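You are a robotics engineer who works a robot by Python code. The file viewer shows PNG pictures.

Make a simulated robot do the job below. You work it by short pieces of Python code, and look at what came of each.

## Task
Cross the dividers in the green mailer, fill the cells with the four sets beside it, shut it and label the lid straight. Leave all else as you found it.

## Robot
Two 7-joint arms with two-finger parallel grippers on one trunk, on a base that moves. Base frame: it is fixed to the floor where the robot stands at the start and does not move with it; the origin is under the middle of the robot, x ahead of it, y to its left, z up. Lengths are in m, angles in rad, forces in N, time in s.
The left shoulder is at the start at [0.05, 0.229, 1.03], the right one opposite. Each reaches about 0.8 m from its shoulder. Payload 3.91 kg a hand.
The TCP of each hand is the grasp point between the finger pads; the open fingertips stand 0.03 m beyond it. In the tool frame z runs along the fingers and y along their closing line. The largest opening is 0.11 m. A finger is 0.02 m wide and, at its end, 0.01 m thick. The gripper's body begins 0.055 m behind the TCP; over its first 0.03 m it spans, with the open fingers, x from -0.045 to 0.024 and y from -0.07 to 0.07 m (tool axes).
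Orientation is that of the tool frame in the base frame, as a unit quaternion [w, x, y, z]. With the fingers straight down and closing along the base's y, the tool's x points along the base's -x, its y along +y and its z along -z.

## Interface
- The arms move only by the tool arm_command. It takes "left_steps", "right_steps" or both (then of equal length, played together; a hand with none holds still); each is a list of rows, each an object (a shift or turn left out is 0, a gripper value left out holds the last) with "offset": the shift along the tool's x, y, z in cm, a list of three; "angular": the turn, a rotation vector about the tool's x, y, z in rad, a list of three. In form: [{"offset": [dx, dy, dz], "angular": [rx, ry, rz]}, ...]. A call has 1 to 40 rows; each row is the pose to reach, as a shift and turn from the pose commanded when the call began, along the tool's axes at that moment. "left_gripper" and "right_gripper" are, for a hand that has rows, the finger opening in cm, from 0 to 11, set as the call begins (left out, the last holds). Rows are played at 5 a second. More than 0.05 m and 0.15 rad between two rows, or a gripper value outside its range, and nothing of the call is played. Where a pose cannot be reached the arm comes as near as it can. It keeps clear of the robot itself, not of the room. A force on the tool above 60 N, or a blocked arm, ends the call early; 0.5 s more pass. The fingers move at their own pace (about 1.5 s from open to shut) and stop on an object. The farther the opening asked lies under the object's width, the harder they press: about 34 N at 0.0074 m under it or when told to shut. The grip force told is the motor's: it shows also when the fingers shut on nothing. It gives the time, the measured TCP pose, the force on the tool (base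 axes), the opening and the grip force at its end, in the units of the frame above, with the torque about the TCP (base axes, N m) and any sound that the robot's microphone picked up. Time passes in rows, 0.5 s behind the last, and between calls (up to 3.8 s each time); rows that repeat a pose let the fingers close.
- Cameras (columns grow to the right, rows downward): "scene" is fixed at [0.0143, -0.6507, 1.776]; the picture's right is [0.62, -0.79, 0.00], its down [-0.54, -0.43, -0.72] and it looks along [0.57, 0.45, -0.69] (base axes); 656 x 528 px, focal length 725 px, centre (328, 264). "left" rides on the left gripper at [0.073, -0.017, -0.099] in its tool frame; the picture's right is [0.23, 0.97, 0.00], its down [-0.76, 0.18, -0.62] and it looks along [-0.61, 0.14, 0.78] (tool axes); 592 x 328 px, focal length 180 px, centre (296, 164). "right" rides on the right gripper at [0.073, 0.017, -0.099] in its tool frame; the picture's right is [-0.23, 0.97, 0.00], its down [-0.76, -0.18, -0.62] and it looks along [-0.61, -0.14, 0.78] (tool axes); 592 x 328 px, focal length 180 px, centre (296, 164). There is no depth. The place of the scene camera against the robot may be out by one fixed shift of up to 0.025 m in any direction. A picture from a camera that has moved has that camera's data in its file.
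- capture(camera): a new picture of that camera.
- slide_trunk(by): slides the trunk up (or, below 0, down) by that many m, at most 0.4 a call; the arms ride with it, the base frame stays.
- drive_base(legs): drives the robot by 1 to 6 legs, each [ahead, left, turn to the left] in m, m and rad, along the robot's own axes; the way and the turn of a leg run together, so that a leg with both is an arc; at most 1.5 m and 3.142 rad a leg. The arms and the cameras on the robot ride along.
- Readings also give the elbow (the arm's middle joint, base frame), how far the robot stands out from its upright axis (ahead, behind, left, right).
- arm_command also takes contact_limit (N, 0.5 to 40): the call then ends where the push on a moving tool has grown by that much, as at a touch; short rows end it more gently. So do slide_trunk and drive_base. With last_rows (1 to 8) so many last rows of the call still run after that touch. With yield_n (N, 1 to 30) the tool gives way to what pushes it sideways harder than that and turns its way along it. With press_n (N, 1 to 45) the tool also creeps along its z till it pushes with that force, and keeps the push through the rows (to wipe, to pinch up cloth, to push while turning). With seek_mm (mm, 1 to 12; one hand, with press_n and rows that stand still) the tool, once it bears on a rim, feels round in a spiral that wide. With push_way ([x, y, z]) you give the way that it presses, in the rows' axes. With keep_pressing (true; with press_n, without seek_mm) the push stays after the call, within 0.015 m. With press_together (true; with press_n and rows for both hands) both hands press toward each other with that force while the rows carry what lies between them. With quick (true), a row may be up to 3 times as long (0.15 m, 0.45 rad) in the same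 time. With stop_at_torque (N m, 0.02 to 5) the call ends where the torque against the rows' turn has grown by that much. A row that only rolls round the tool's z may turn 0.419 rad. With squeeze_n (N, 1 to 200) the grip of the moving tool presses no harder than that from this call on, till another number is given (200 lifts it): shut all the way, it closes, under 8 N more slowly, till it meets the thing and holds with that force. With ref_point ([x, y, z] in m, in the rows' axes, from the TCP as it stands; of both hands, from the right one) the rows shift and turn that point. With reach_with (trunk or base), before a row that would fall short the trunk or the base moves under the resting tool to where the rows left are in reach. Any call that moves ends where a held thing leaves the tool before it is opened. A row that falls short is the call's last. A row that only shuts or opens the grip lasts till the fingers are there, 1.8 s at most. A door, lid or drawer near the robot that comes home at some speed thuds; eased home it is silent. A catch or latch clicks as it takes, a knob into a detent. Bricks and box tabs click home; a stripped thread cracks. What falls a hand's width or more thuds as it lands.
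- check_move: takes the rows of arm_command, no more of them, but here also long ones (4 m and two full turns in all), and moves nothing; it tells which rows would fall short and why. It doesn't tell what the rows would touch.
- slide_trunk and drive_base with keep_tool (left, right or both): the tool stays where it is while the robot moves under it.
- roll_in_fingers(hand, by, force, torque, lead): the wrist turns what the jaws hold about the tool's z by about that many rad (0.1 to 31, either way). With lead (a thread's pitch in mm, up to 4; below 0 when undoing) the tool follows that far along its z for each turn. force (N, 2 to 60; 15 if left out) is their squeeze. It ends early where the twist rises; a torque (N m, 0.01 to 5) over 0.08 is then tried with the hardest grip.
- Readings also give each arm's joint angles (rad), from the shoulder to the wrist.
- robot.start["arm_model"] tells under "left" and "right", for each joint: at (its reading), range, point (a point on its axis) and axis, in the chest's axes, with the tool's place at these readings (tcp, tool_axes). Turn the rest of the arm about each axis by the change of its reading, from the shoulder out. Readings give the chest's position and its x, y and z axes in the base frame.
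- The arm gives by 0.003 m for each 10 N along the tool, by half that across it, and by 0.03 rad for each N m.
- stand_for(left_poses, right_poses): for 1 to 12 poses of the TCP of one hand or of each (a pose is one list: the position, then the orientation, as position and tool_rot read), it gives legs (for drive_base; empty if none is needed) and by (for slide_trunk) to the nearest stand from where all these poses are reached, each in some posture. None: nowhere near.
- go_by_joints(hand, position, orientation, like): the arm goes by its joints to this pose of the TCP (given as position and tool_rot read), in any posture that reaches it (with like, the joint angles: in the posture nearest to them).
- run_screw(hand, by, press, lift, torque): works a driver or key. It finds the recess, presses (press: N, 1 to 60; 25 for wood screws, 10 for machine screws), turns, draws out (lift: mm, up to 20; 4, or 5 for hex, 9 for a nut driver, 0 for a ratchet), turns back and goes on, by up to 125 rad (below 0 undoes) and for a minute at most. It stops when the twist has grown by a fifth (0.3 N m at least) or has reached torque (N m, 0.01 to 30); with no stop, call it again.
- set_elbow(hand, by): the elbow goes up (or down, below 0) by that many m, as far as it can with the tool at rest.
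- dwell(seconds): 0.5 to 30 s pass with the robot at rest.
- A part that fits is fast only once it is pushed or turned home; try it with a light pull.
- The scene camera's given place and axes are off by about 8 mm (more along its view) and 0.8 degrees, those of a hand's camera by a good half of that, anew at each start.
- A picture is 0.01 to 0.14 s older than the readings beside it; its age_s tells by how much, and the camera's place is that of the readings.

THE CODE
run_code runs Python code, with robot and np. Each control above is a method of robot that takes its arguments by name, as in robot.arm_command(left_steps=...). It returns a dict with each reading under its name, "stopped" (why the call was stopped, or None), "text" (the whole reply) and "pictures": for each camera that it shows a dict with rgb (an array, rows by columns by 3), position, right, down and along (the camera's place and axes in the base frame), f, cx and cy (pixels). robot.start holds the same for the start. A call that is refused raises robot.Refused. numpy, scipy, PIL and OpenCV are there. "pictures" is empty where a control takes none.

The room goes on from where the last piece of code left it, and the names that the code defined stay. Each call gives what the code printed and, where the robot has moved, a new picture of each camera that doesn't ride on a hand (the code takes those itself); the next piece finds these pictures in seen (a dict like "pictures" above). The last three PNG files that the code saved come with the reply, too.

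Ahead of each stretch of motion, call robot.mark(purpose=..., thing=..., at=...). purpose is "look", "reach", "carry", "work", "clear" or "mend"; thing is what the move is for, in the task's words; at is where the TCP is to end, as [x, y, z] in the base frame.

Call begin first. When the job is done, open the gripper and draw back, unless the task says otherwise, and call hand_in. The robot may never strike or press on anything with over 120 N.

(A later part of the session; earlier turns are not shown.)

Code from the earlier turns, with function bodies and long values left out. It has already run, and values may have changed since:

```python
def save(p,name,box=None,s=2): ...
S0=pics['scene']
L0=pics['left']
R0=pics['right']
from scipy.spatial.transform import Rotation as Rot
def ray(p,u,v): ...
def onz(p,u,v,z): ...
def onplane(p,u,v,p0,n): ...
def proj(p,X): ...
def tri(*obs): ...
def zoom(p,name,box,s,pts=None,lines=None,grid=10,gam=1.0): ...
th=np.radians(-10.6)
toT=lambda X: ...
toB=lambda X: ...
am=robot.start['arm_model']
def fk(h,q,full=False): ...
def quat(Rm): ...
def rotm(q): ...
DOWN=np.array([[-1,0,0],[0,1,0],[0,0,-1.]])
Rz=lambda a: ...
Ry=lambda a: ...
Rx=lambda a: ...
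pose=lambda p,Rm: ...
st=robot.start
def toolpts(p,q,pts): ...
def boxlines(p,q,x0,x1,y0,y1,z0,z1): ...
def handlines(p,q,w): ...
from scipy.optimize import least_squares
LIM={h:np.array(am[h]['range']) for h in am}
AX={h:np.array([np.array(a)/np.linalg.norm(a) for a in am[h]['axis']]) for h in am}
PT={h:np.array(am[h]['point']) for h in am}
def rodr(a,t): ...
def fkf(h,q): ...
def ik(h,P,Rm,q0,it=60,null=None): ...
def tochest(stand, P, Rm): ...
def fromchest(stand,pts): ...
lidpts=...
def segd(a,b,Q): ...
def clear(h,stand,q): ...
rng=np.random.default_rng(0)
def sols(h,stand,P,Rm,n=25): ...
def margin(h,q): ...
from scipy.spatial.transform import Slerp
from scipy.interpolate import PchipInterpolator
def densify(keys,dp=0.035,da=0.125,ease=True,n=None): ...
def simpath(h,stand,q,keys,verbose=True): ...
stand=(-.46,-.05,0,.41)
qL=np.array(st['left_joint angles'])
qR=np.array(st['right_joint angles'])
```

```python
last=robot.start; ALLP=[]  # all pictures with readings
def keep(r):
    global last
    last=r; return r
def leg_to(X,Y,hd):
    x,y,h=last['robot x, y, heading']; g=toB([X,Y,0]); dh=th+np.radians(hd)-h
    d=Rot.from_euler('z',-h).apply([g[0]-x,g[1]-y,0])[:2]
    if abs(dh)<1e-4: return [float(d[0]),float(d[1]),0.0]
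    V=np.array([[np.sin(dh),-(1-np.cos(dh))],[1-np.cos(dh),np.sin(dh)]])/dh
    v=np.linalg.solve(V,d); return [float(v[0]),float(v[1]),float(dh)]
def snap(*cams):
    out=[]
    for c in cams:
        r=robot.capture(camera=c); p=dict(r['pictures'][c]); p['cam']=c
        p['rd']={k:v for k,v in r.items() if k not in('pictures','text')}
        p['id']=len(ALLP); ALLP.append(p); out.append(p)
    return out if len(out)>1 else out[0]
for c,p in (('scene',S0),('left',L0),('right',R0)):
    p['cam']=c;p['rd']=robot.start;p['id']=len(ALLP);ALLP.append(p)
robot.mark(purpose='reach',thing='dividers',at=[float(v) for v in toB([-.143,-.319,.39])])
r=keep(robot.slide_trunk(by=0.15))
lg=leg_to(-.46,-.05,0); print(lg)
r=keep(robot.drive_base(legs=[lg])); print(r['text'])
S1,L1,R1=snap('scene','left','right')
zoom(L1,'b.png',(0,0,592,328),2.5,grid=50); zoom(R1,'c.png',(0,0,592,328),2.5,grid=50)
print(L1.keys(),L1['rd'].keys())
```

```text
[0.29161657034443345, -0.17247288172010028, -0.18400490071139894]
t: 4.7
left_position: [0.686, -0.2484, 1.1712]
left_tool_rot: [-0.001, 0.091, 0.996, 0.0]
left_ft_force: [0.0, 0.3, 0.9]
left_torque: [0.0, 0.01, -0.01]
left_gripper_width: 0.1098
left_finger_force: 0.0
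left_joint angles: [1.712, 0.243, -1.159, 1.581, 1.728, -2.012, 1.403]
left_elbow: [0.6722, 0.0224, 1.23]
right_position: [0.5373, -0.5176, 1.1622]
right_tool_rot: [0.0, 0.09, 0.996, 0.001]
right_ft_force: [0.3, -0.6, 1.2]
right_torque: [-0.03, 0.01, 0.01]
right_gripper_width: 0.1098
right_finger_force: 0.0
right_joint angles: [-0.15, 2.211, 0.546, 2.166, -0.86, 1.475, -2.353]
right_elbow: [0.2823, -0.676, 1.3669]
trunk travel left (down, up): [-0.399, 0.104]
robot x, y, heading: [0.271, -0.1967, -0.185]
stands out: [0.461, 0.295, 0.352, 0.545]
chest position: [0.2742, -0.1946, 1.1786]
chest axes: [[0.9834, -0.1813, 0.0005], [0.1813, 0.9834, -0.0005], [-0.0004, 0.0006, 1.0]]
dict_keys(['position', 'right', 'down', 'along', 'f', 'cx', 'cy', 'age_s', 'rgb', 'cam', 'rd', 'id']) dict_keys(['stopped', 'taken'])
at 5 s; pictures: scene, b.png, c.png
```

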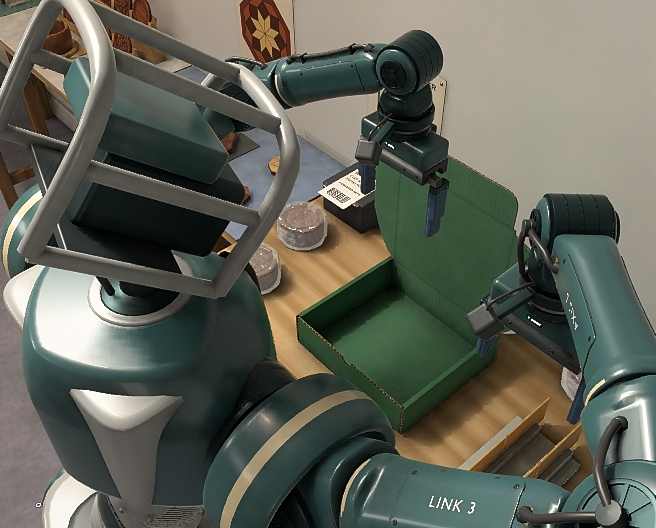

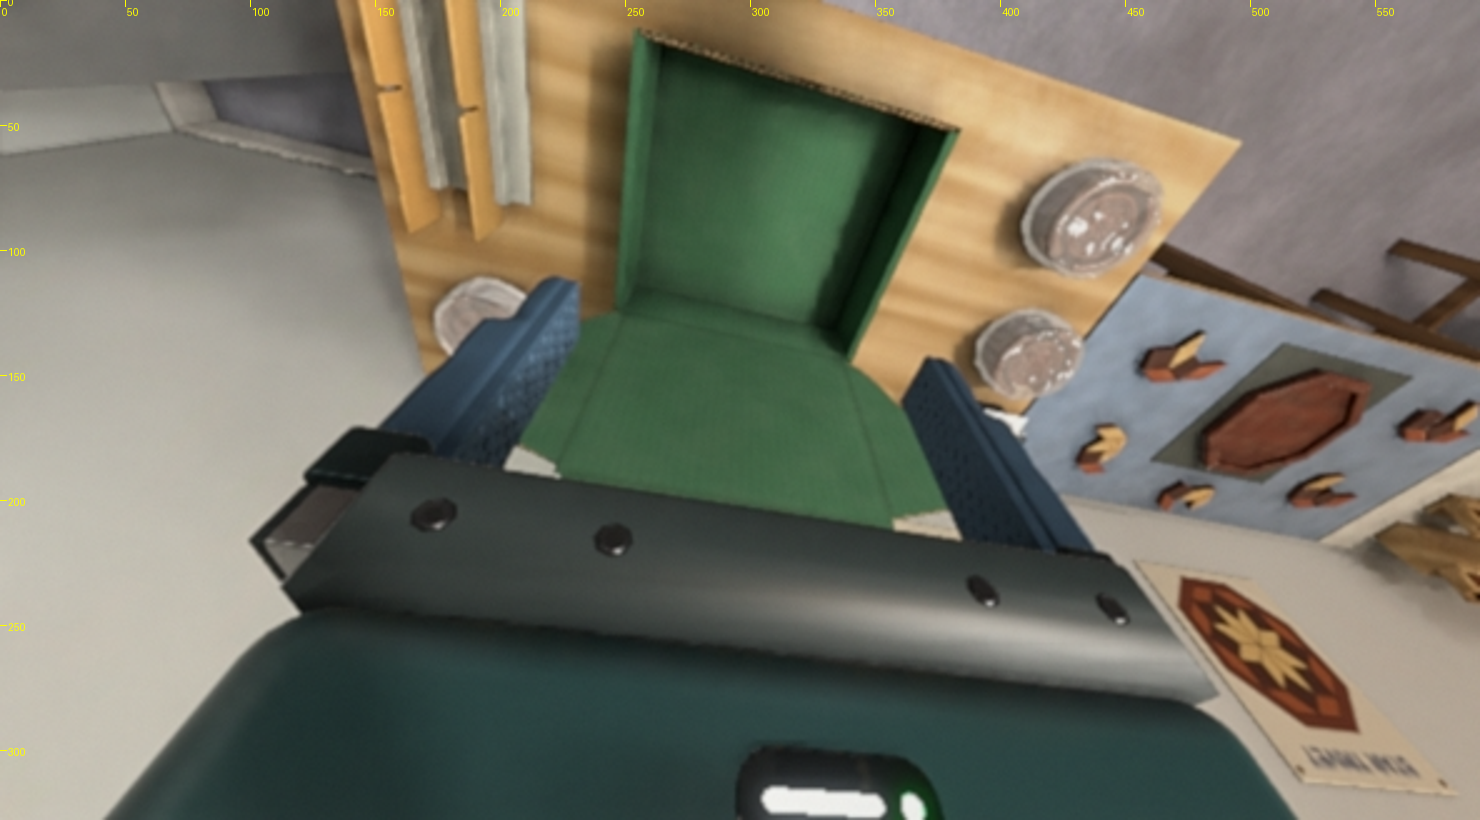

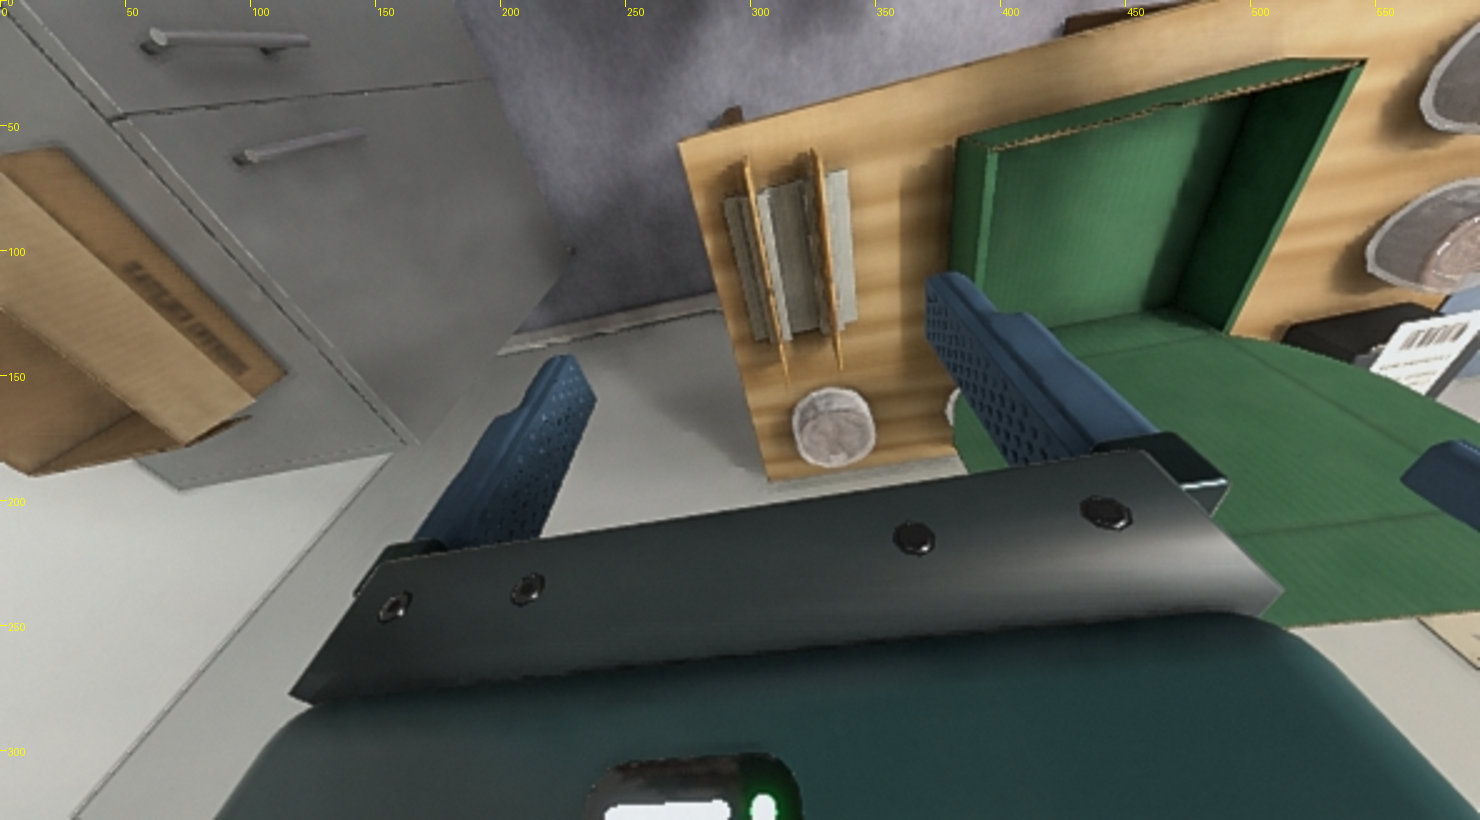

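```python
for p in (L1,R1,S1): p['rd']=last
zoom(L1,'a.png',(130,0,270,150),8)
zoom(R1,'b.png',(260,40,410,200),8)
zoom(L1,'c.png',(320,30,510,225),6)
for p,h in ((L0,'left'),(L1,'left'),(R0,'right'),(R1,'right')):
    Rm=rotm(p['rd'][h+'_tool_rot']); C=np.array([p['right'],p['down'],p['along']])
    print(h,Rm.T@(p['position']-np.array(p['rd'][h+'_position'])),(C@Rm).ravel())
```

```text
left [ 0.0726 -0.0184 -0.1002] [ 0.226   0.9741  0.     -0.7616  0.1767 -0.6235 -0.6074  0.1409  0.7818]
left [ 0.0738 -0.016  -0.0989] [ 0.2296  0.9733  0.0015 -0.759   0.1799 -0.6257 -0.6092  0.1426  0.7801]
right [ 0.0723  0.0176 -0.0971] [-0.2289  0.9734 -0.0002 -0.7604 -0.1789 -0.6242 -0.6077 -0.1427  0.7813]
right [ 0.0739  0.0175 -0.0989] [-0.2299  0.9732  0.0008 -0.7605 -0.1792 -0.6242 -0.6072 -0.1441  0.7813]
at 5 s; pictures: a.png, b.png, c.png
```

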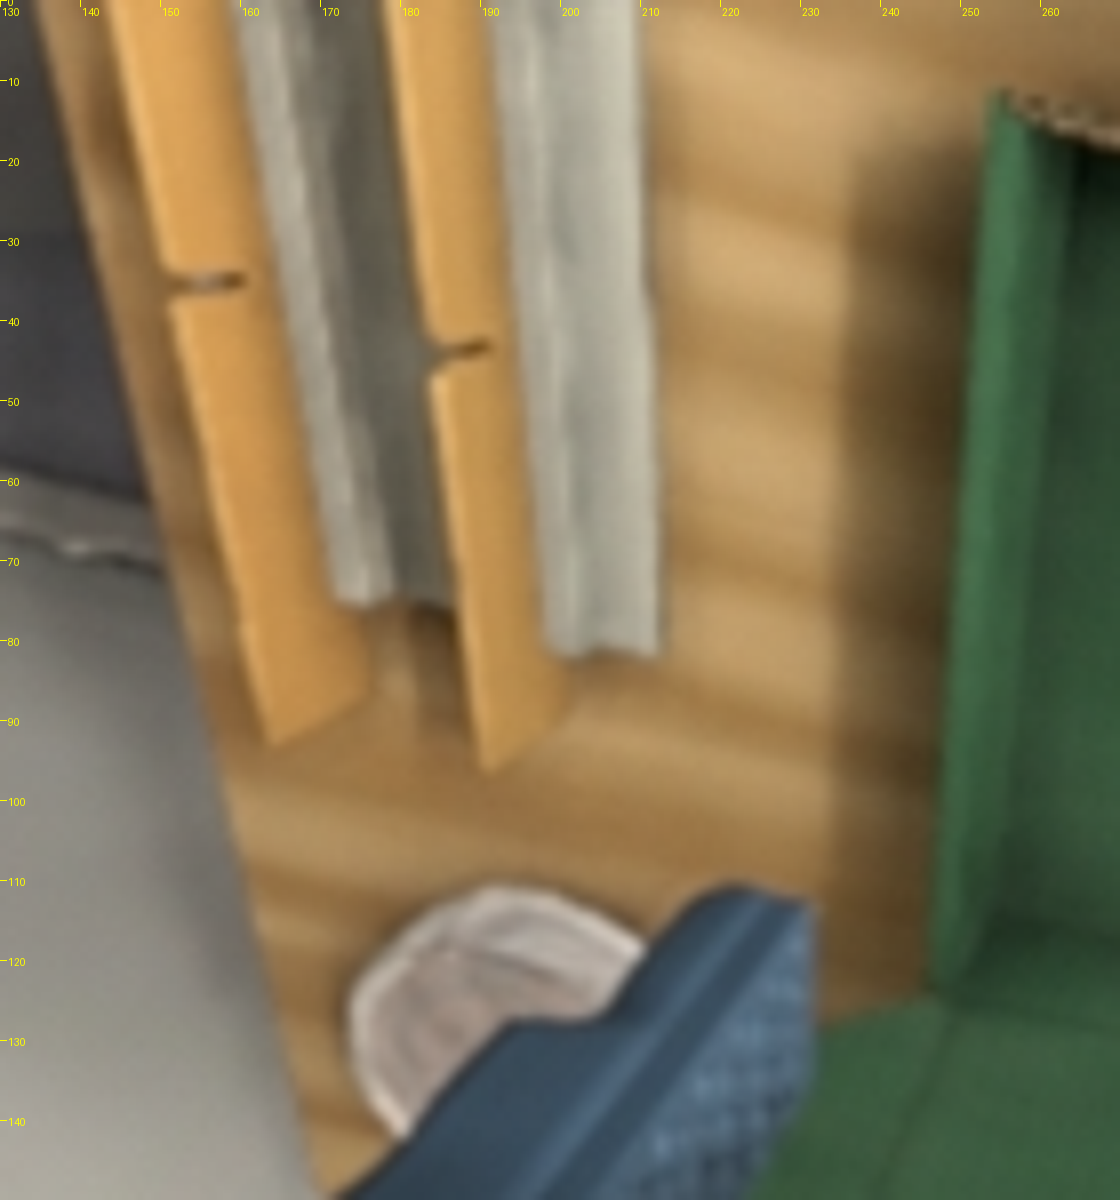

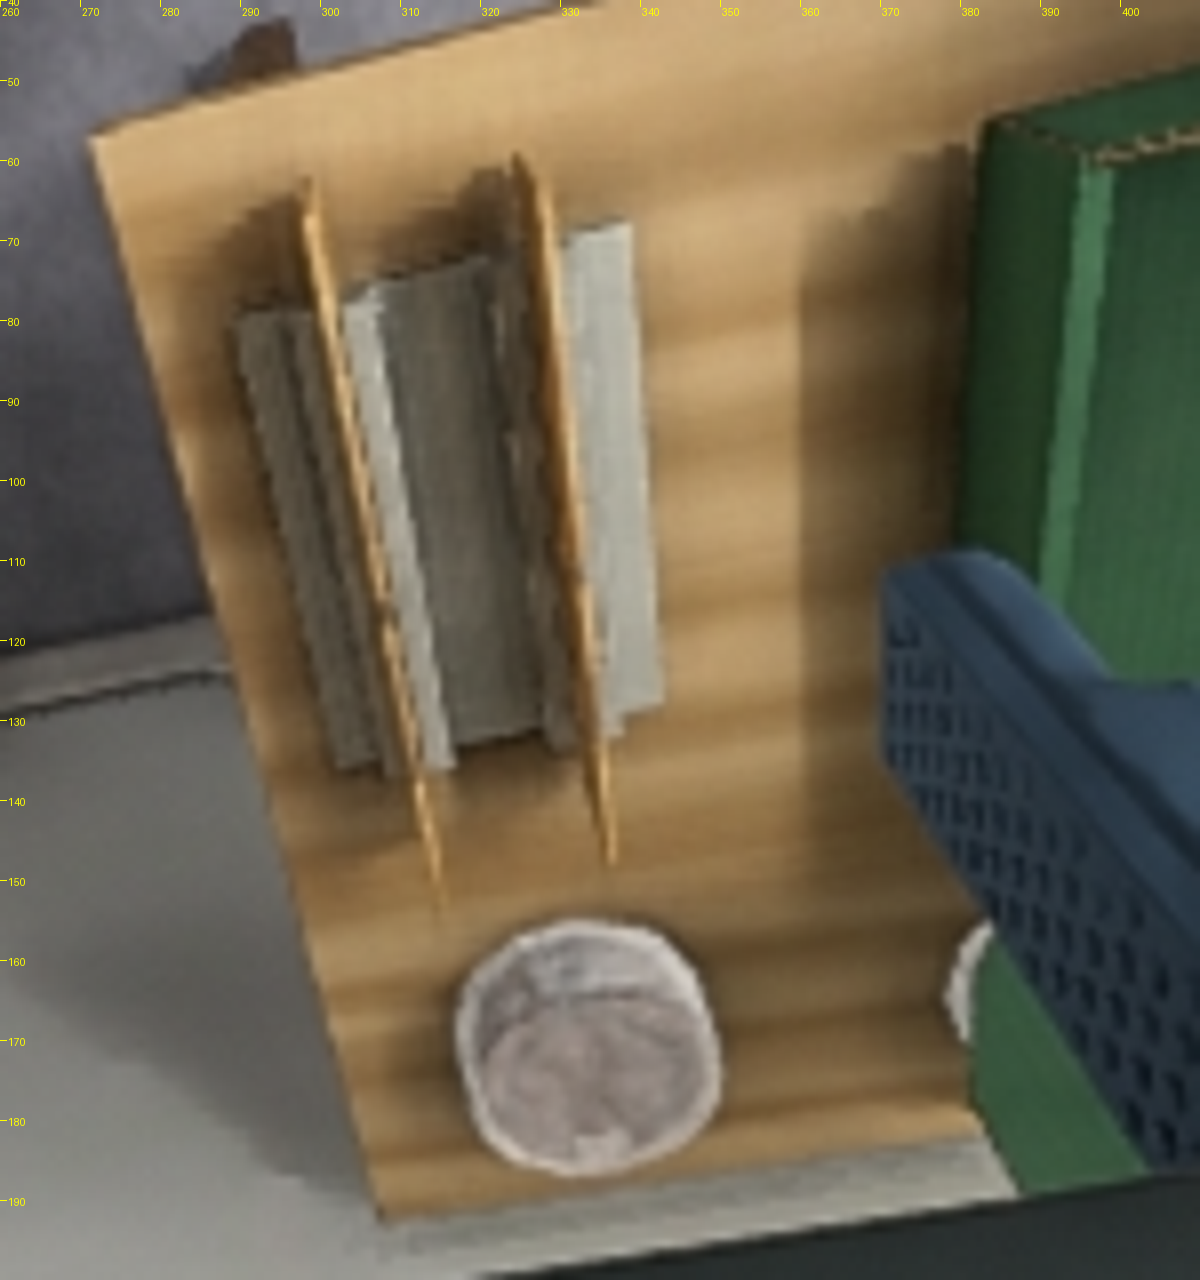

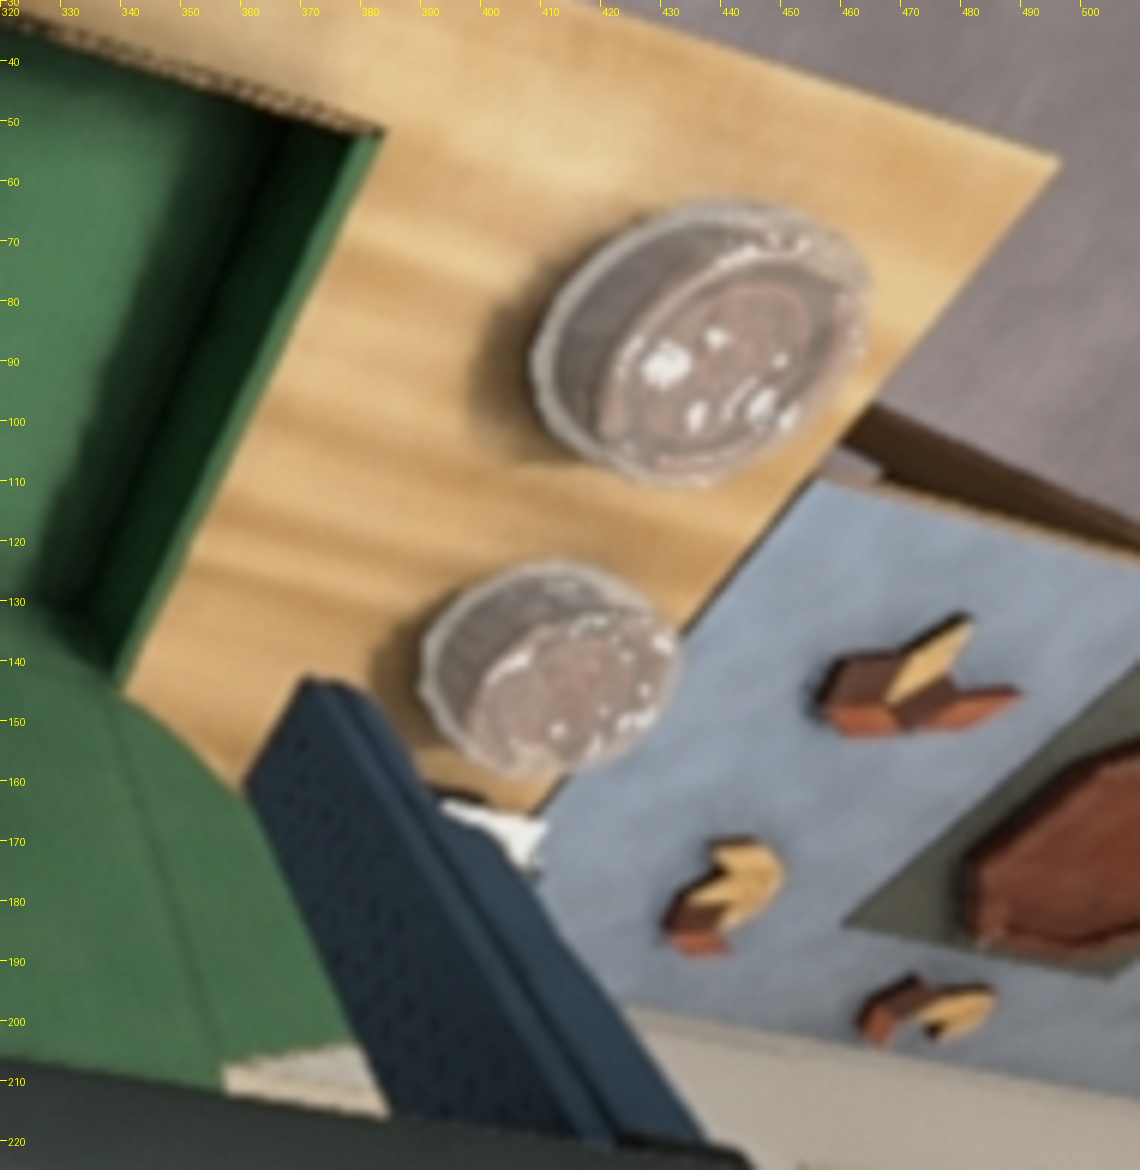

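```python
zoom(R1,'a.png',(470,10,592,170),8)
zoom(S0,'b.png',(440,385,600,528),8)
zoom(L0,'c.png',(200,150,360,215),8)
```

```text
at 5 s; pictures: a.png, b.png, c.png
```

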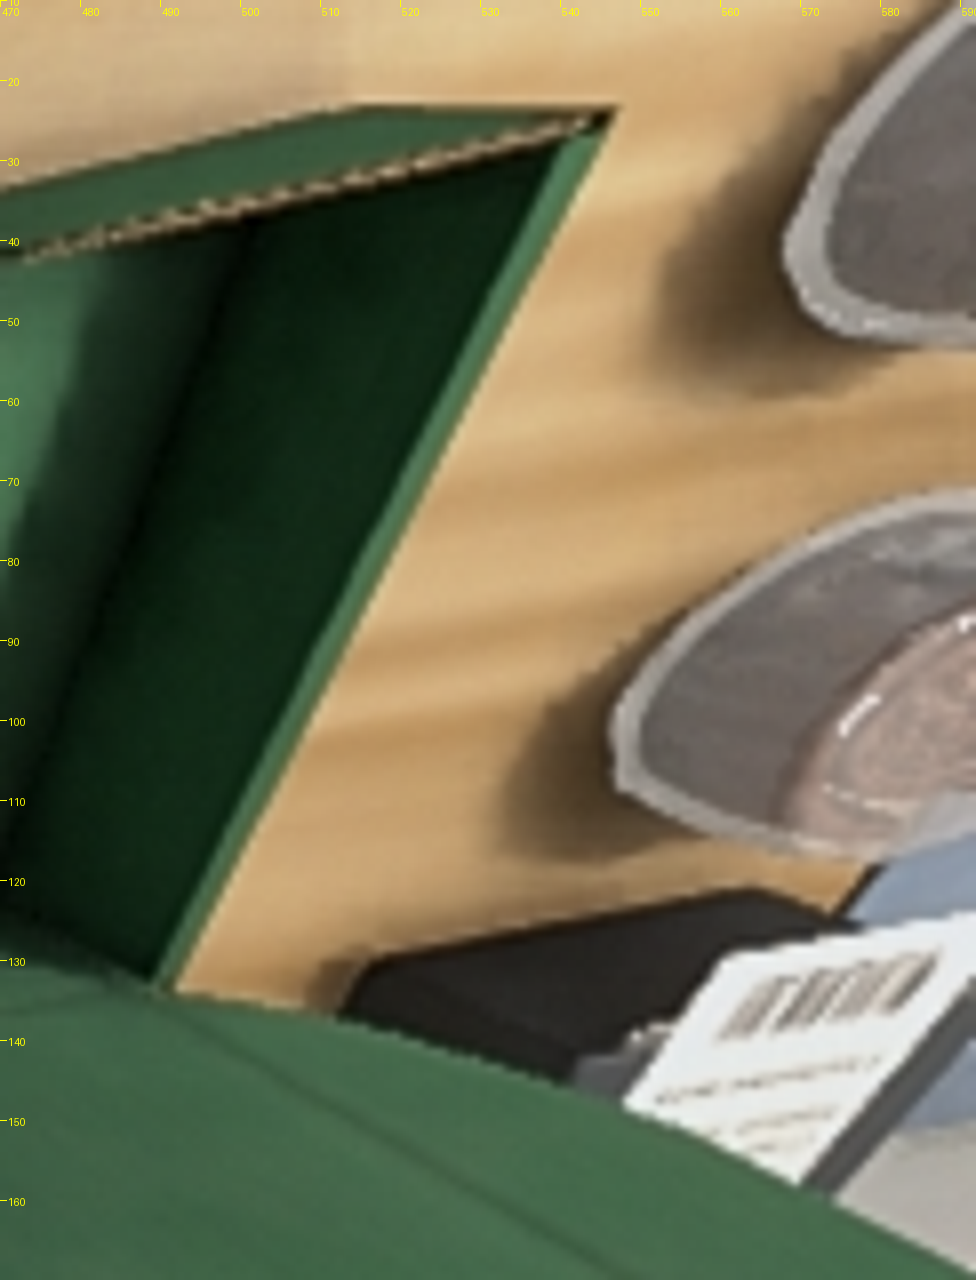

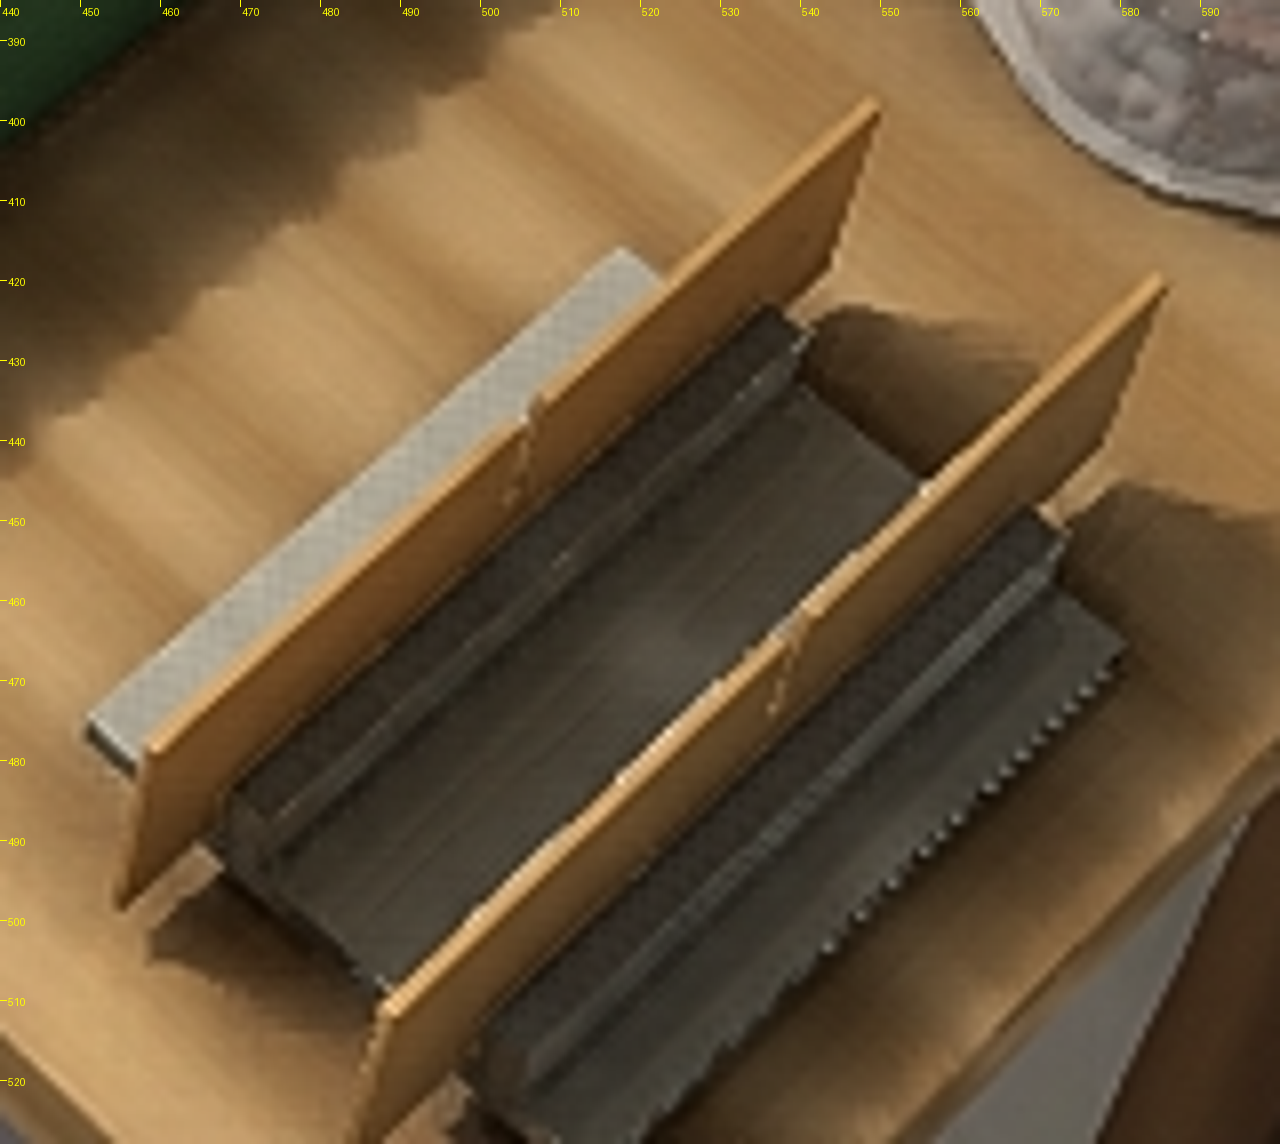

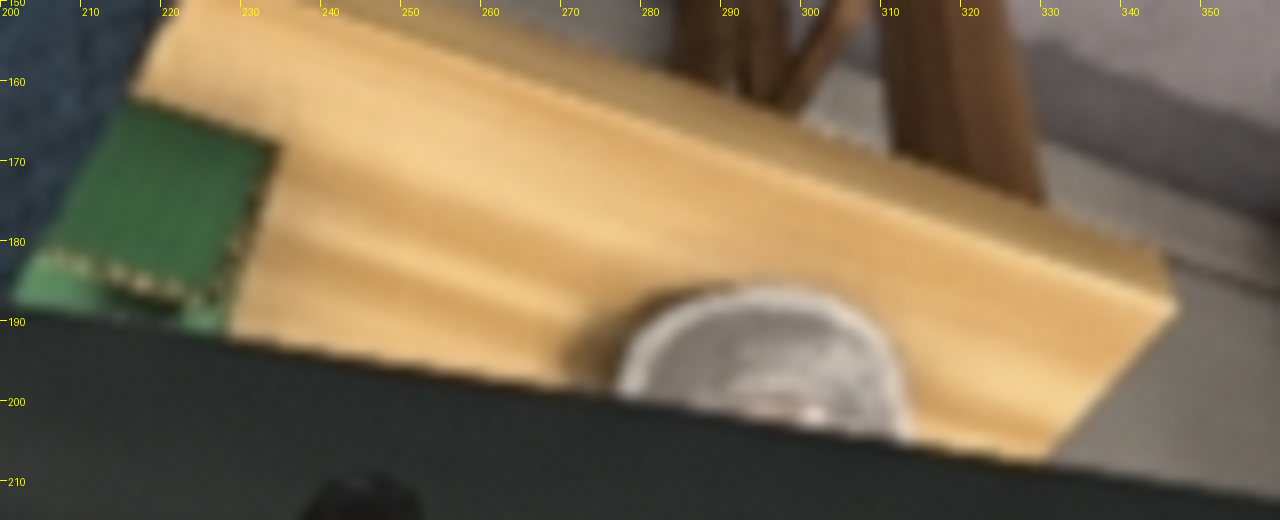

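```python
OBS={}
def ob(n,*a):
    for p,u,v in a: OBS.setdefault(n,{})[p['id']]=(u,v)
ob('tFL',(S0,185.5,271),(L0,347,188.3),(R0,521.7,175.3),(L1,496.7,56.5))
ob('bFLt',(S0,296.2,315.5),(L1,384.3,51.3),(R1,547.5,23.2))
ob('bFRt',(S0,403.3,409.5),(L1,253.8,11),(R1,394.8,59.5),(L0,83.3,145.7))
ob('bFLb',(S0,298,341),(L0,235,167.8),(R1,515,23))
ob('bFRb',(S0,401,434.5),(L0,114,129.5),(R1,382.7,55),(R0,298,195.3))
ob('bBLt',(S0,390.5,256),(L1,340.3,145.3),(R1,491.5,134.2))
ob('bBRt',(S0,499.5,335),(L1,245.5,124.5))
ob('d1nt',(S0,459,478.5),(R1,328,63.5))
ob('d1ft',(S0,549.3,398),(L1,190.5,96.5),(R1,336.5,148),(L0,37.8,189))
ob('d1nb',(S0,455.3,498.5),(R1,324.5,59),(L0,24.5,93.3))
ob('d1st',(S0,506,436.7),(L1,183.6,44.7),(L0,14.5,154.3))
ob('d1sb',(L1,191.3,43),(L0,32.3,146.5),(S0,503.5,448))
ob('d2ft',(S0,585.2,420),(L1,163.8,93.3),(R1,315.2,153.5),(L0,3.8,183))
ob('d2st',(S0,539.2,463),(L1,150.8,35.8))
ob('d2nt',(S0,488.5,511.5),(R1,298.7,66.5))
ob('wR',(S0,545,264.5),(L1,207.5,178.5))
ob('nL',(S0,401,164),(L1,357.5,207.8))
ob('labFL',(S0,318,192),(L1,411.3,167))
ob('labFR',(S0,343.5,209.5),(R1,560.3,129.3),(L1,393,163.3))
ob('dispFL',(S0,324,208.5),(R1,564,121))
ob('dispFR',(S0,362,234),(R1,516.5,130))
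ob('rackN',(S0,451,475.7),(R1,338.7,67.5),(L0,51.5,112))
ob('rackF',(S0,517.7,415.8),(R1,343,127.8),(L1,212,82),(L0,74.5,169))
CAL={c:np.zeros(6) for c in ('scene','left','right')}; PN={}
def cor(p,cal=None,pn=None):
    if 'raw' in p: p=p['raw']
    x=(CAL[p['cam']] if cal is None else cal)
    if p['cam']!='scene': x=x+(PN.get(p['id'],0) if pn is None else pn)
    C=np.array([p['right'],p['down'],p['along']]).T
    C2=C@Rot.from_rotvec(x[3:]).as_matrix()
    q=dict(p); q['raw']=p; q['position']=p['position']+C@x[:3]; q['right'],q['down'],q['along']=C2.T
    return q
KNOWN=[] # (pic,u,v,X,sigma_m)
PTS={}
def bundle(show=True,extra=None):
    names=[n for n in OBS if len(OBS[n])>1]; ids=sorted({i for n in names for i in OBS[n] if ALLP[i]['cam']!='scene'}|{k[0]['id'] for k in KNOWN if k[0]['cam']!='scene'})
    X0=np.array([PTS[n] if n in PTS else tri(*[(ALLP[i],*uv) for i,uv in OBS[n].items()])[0] for n in names])
    cams=['scene','left','right']
    def un(x): return dict(zip(cams,x[:18].reshape(3,6))),dict(zip(ids,x[18:18+6*len(ids)].reshape(-1,6))),dict(zip(names,x[18+6*len(ids):].reshape(-1,3)))
    def res(x,rep=False):
        cal,pn,X=un(x); r=[]; cache={}
        def g(i):
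            if i not in cache: cache[i]=cor(ALLP[i],cal[ALLP[i]['cam']],pn.get(i,0))
            return cache[i]
        for n in names:
            for i,uv in OBS[n].items():
                e=(proj(g(i),X[n])-uv); r+=list(e/0.6)
                if rep and np.abs(e).max()>1.3: print('  res',n,i,e.round(1))
        for p,u,v,Xk,s in KNOWN:
            q=cor(p,cal[p['cam']],np.zeros(6)); e=proj(q,Xk)-(u,v); d=(Xk-q['position'])@q['along']; r+=list(e/np.hypot(0.6,s*q['f']/d))
            if rep: print('  known',p['id'],e.round(1))
        r+=list(cal['scene']/np.array([.012,.012,.015,.012,.012,.012]))
        for c in ('left','right'): r+=list(cal[c]/np.array([.003,.003,.004,.006,.006,.006]))
        for i in ids: r+=list(pn[i]/np.array([.0006]*3+[.0015]*3))
        if extra: r+=list(extra(X))
        return np.array(r)
    x0=np.r_[np.concatenate([CAL[c] for c in cams]),np.concatenate([PN.get(i,np.zeros(6)) for i in ids]),X0.ravel()]
    s=least_squares(res,x0,loss='soft_l1',f_scale=1.5,x_scale=0.003,max_nfev=40)
    cal,pn,X=un(s.x); CAL.update(cal);PN.update(pn);PTS.update(X)
    cov=np.linalg.inv(s.jac.T@s.jac); sd=np.sqrt(np.diag(cov))
    if show:
        res(s.x,True); print('cost',s.cost,len(s.fun))
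        for k,c in enumerate(cams): print(c,cal[c],'sd',sd[6*k:6*k+6])
        for k,n in enumerate(names): print(n,toT(X[n]),sd[18+6*len(ids)+3*k:][:3].round(4))
bundle()
zoom(R1,'a.png',(180,90,430,225),6,gam=.6,lines=handlines(last['right_position'],last['right_tool_rot'],.11)[6:])
zoom(L1,'b.png',(165,90,415,225),6,gam=.6,lines=handlines(last['left_position'],last['left_tool_rot'],.11)[6:])
```

```text
res wR 4 [ 0.1 -3.5]
  res labFR 4 [-4.1 -0.1]
cost 28.376518090248027 174
scene [ 0.0041 -0.0035  0.0088  0.0078 -0.0054  0.0078] sd [0.0054 0.0061 0.004  0.0052 0.0044 0.0038]
left [-0.0003  0.0002 -0.0012 -0.0024 -0.0043 -0.0014] sd [0.0024 0.0025 0.003  0.0046 0.004  0.0028]
right [ 0.0004 -0.0005  0.0007  0.0005  0.0002 -0.0025] sd [0.0024 0.0024 0.003  0.0043 0.0044 0.0033]
tFL [-0.161   0.4267  0.0137] [0.0039 0.004  0.004 ]
bFLt [-0.1114  0.1386  0.0807] [0.0033 0.0035 0.0039]
bFRt [-0.1128 -0.1204  0.0801] [0.003  0.0027 0.0033]
bFLb [-0.1131  0.1364  0.0192] [0.0035 0.0032 0.0036]
bFRb [-0.1111 -0.1195  0.0122] [0.0032 0.0028 0.0034]
bBLt [0.1168 0.1377 0.0811] [0.0051 0.0042 0.0053]
bBRt [ 0.1143 -0.1215  0.0811] [0.0041 0.0031 0.0045]
d1nt [-0.1345 -0.2517  0.0747] [0.0035 0.0027 0.0056]
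d1ft [ 0.0756 -0.2524  0.0744] [0.0035 0.0029 0.0037]
d1nb [-0.1339 -0.252   0.0178] [0.0031 0.0027 0.0036]
d1st [-0.0297 -0.2522  0.0746] [0.0032 0.0027 0.0035]
d1sb [-0.0292 -0.2524  0.0446] [0.0033 0.0028 0.0036]
d2ft [ 0.0823 -0.3127  0.0742] [0.0036 0.0029 0.0038]
d2st [-0.0301 -0.312   0.0758] [0.0033 0.0027 0.0038]
d2nt [-0.1422 -0.3114  0.0745] [0.0033 0.0026 0.0051]
wR [ 0.1432 -0.1533  0.2493] [0.004  0.0029 0.0038]
nL [0.113  0.1257 0.298 ] [0.0159 0.0088 0.0129]
labFL [0.133  0.3651 0.0922] [0.0126 0.0117 0.0137]
labFR [0.142  0.3012 0.0811] [0.0067 0.0071 0.007 ]
dispFL [0.1703 0.3911 0.0141] [0.0078 0.0075 0.0075]
dispFR [0.1732 0.2745 0.0146] [0.0084 0.0072 0.0083]
rackN [-0.1087 -0.2218  0.0158] [0.0032 0.0028 0.0036]
rackF [ 0.0502 -0.2224  0.0188] [0.0036 0.0029 0.0038]
at 5 s; pictures: a.png, b.png
```

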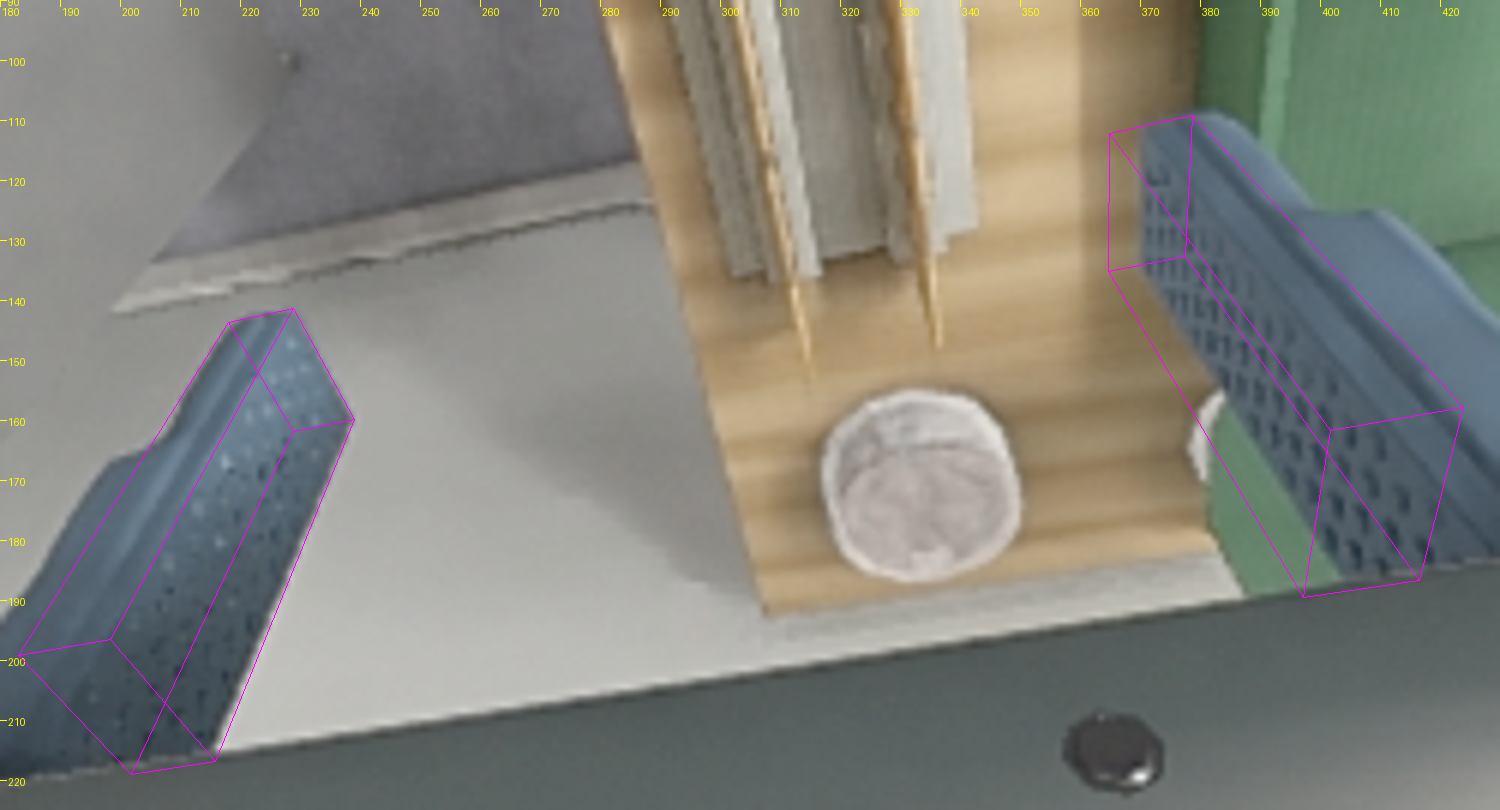

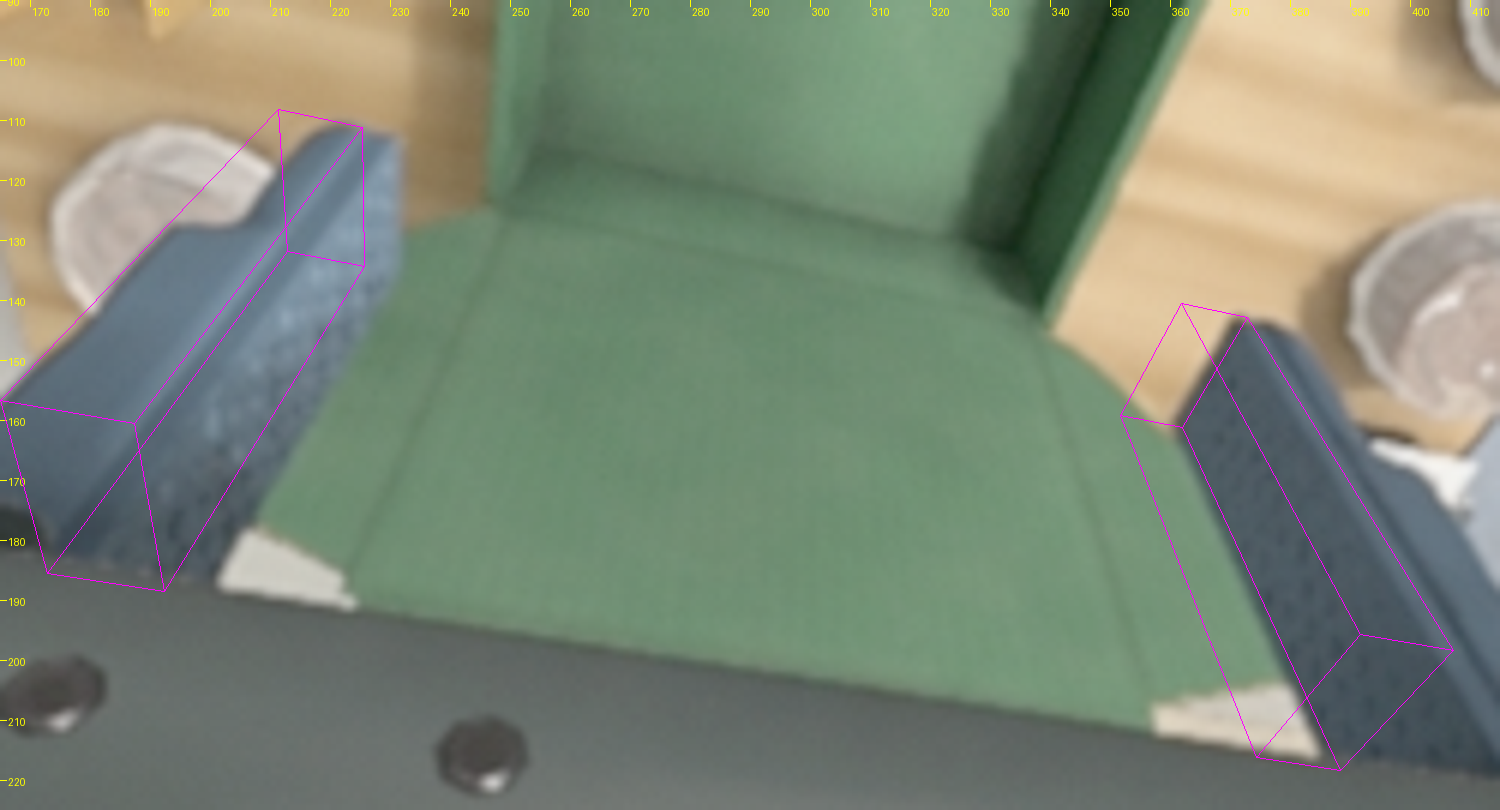

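```python
del OBS['wR']; del OBS['labFR'][L1['id']]; del OBS['labFL']
def mount(h):
    s=1 if h=='right' else -1
    al=np.array([-0.6074,-0.1422*s,0.7815]); al/=np.linalg.norm(al); ri=np.cross(al,[0,0,1.]); ri/=np.linalg.norm(ri)
    if ri[1]<0: ri=-ri
    dn=np.cross(al,ri); return np.array([0.073,0.0171*s,-0.099]),np.array([ri,dn,al]).T
def toolof(p):
    p=p.get('raw',p); m,Cm=mount(p['cam']); C=np.array([p['right'],p['down'],p['along']]).T
    Rm=C@Cm.T; return p['position']-Rm@m,Rm
def tp(p,x):
    P,Rm=toolof(p); return P+Rm@np.array(x,float)
KNOWN.clear()
w=0.0558
for p,c in ((R1,[(228.3,141.8),(238.5,160),(370,111.5),(370,135.3)]),(L1,[(231.7,112.7),(231.7,135.3),(370.5,143),(360.2,161.5)])):
    for (u,v),x in zip(c,[(.01,-w,.03),(-.01,-w,.03),(.01,w,.03),(-.01,w,.03)]): KNOWN.append((p,u,v,tp(p,x),0.0008))
def extra(X):
    z=lambda n:X[n][2]
    return np.array([z('tFL')-z('bFLb'),z('tFL')-z('bFRb'),z('tFL')-z('dispFL'),z('tFL')-z('dispFR'),z('bFLt')-z('bFRt'),z('bFLt')-z('bBRt'),z('bFLt')-z('bBLt'),z('d1nt')-z('d1ft'),z('d1st')-z('d1ft'),z('d2st')-z('d1ft'),z('d2nt')-z('d1ft'),z('d2ft')-z('d1ft')])/0.001
bundle(extra=extra)
for p in (L1,R1): print(toolof(p)[0],p['rd'][p['cam']+'_position'])
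```

```text
res bFLb 5 [-1.7 -0.2]
  known 5 [ 0.1 -0.4]
  known 5 [0.2 0.4]
  known 5 [0.2 0. ]
  known 5 [-0.4 -0.1]
  known 4 [ 0. -0.]
  known 4 [-0.2  0.5]
  known 4 [ 0.  -0.6]
  known 4 [-0.4 -0.4]
cost 16.05237475307726 192
scene [ 0.0054 -0.0013  0.0132  0.0061 -0.0035  0.0079] sd [0.0049 0.0055 0.0032 0.0045 0.0039 0.0034]
left [-0.0036 -0.0019  0.0009 -0.0013 -0.0065 -0.0026] sd [0.0007 0.0008 0.0011 0.0039 0.003  0.0024]
right [-0.0011 -0.0014  0.0031 -0.0004 -0.0035 -0.0028] sd [0.0007 0.0007 0.001  0.0035 0.0029 0.0026]
tFL [-0.1605  0.4201  0.012 ] [0.0022 0.0025 0.0019]
bFLt [-0.1107  0.1338  0.0782] [0.0016 0.0017 0.0019]
bFRt [-0.1124 -0.1243  0.0782] [0.0014 0.0011 0.0018]
bFLb [-0.1109  0.1335  0.0131] [0.0019 0.0017 0.0021]
bFRb [-0.1109 -0.1234  0.0113] [0.0016 0.0012 0.0018]
bBLt [0.1171 0.1329 0.0782] [0.0027 0.002  0.0021]
bBRt [ 0.1146 -0.1254  0.0783] [0.0023 0.0014 0.0021]
d1nt [-0.1341 -0.255   0.0731] [0.0015 0.0012 0.0023]
d1ft [ 0.0752 -0.256   0.0731] [0.002  0.0013 0.0021]
d1nb [-0.1337 -0.2556  0.0166] [0.0016 0.0012 0.0022]
d1st [-0.0298 -0.2558  0.0731] [0.0017 0.0013 0.0021]
d1sb [-0.0292 -0.256   0.0432] [0.0018 0.0013 0.0023]
d2ft [ 0.0818 -0.3162  0.073 ] [0.0021 0.0015 0.0022]
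d2st [-0.03   -0.3154  0.0735] [0.0018 0.0014 0.0022]
d2nt [-0.142  -0.3146  0.0731] [0.0015 0.0012 0.0023]
nL [0.1171 0.1248 0.2909] [0.0151 0.0078 0.0121]
labFR [0.1388 0.2889 0.0827] [0.0052 0.0049 0.0046]
dispFL [0.1701 0.3838 0.0119] [0.0036 0.0032 0.0021]
dispFR [0.1732 0.2685 0.0119] [0.0033 0.0027 0.0021]
rackN [-0.1086 -0.2255  0.0145] [0.0016 0.0012 0.0022]
rackF [ 0.05   -0.2263  0.0172] [0.0021 0.0014 0.0024]
[ 0.6856 -0.2472  1.1712] [0.686, -0.2484, 1.1712]
[ 0.5364 -0.5172  1.1621] [0.5373, -0.5176, 1.1622]
at 5 s; pictures: none, as the robot has not moved
```

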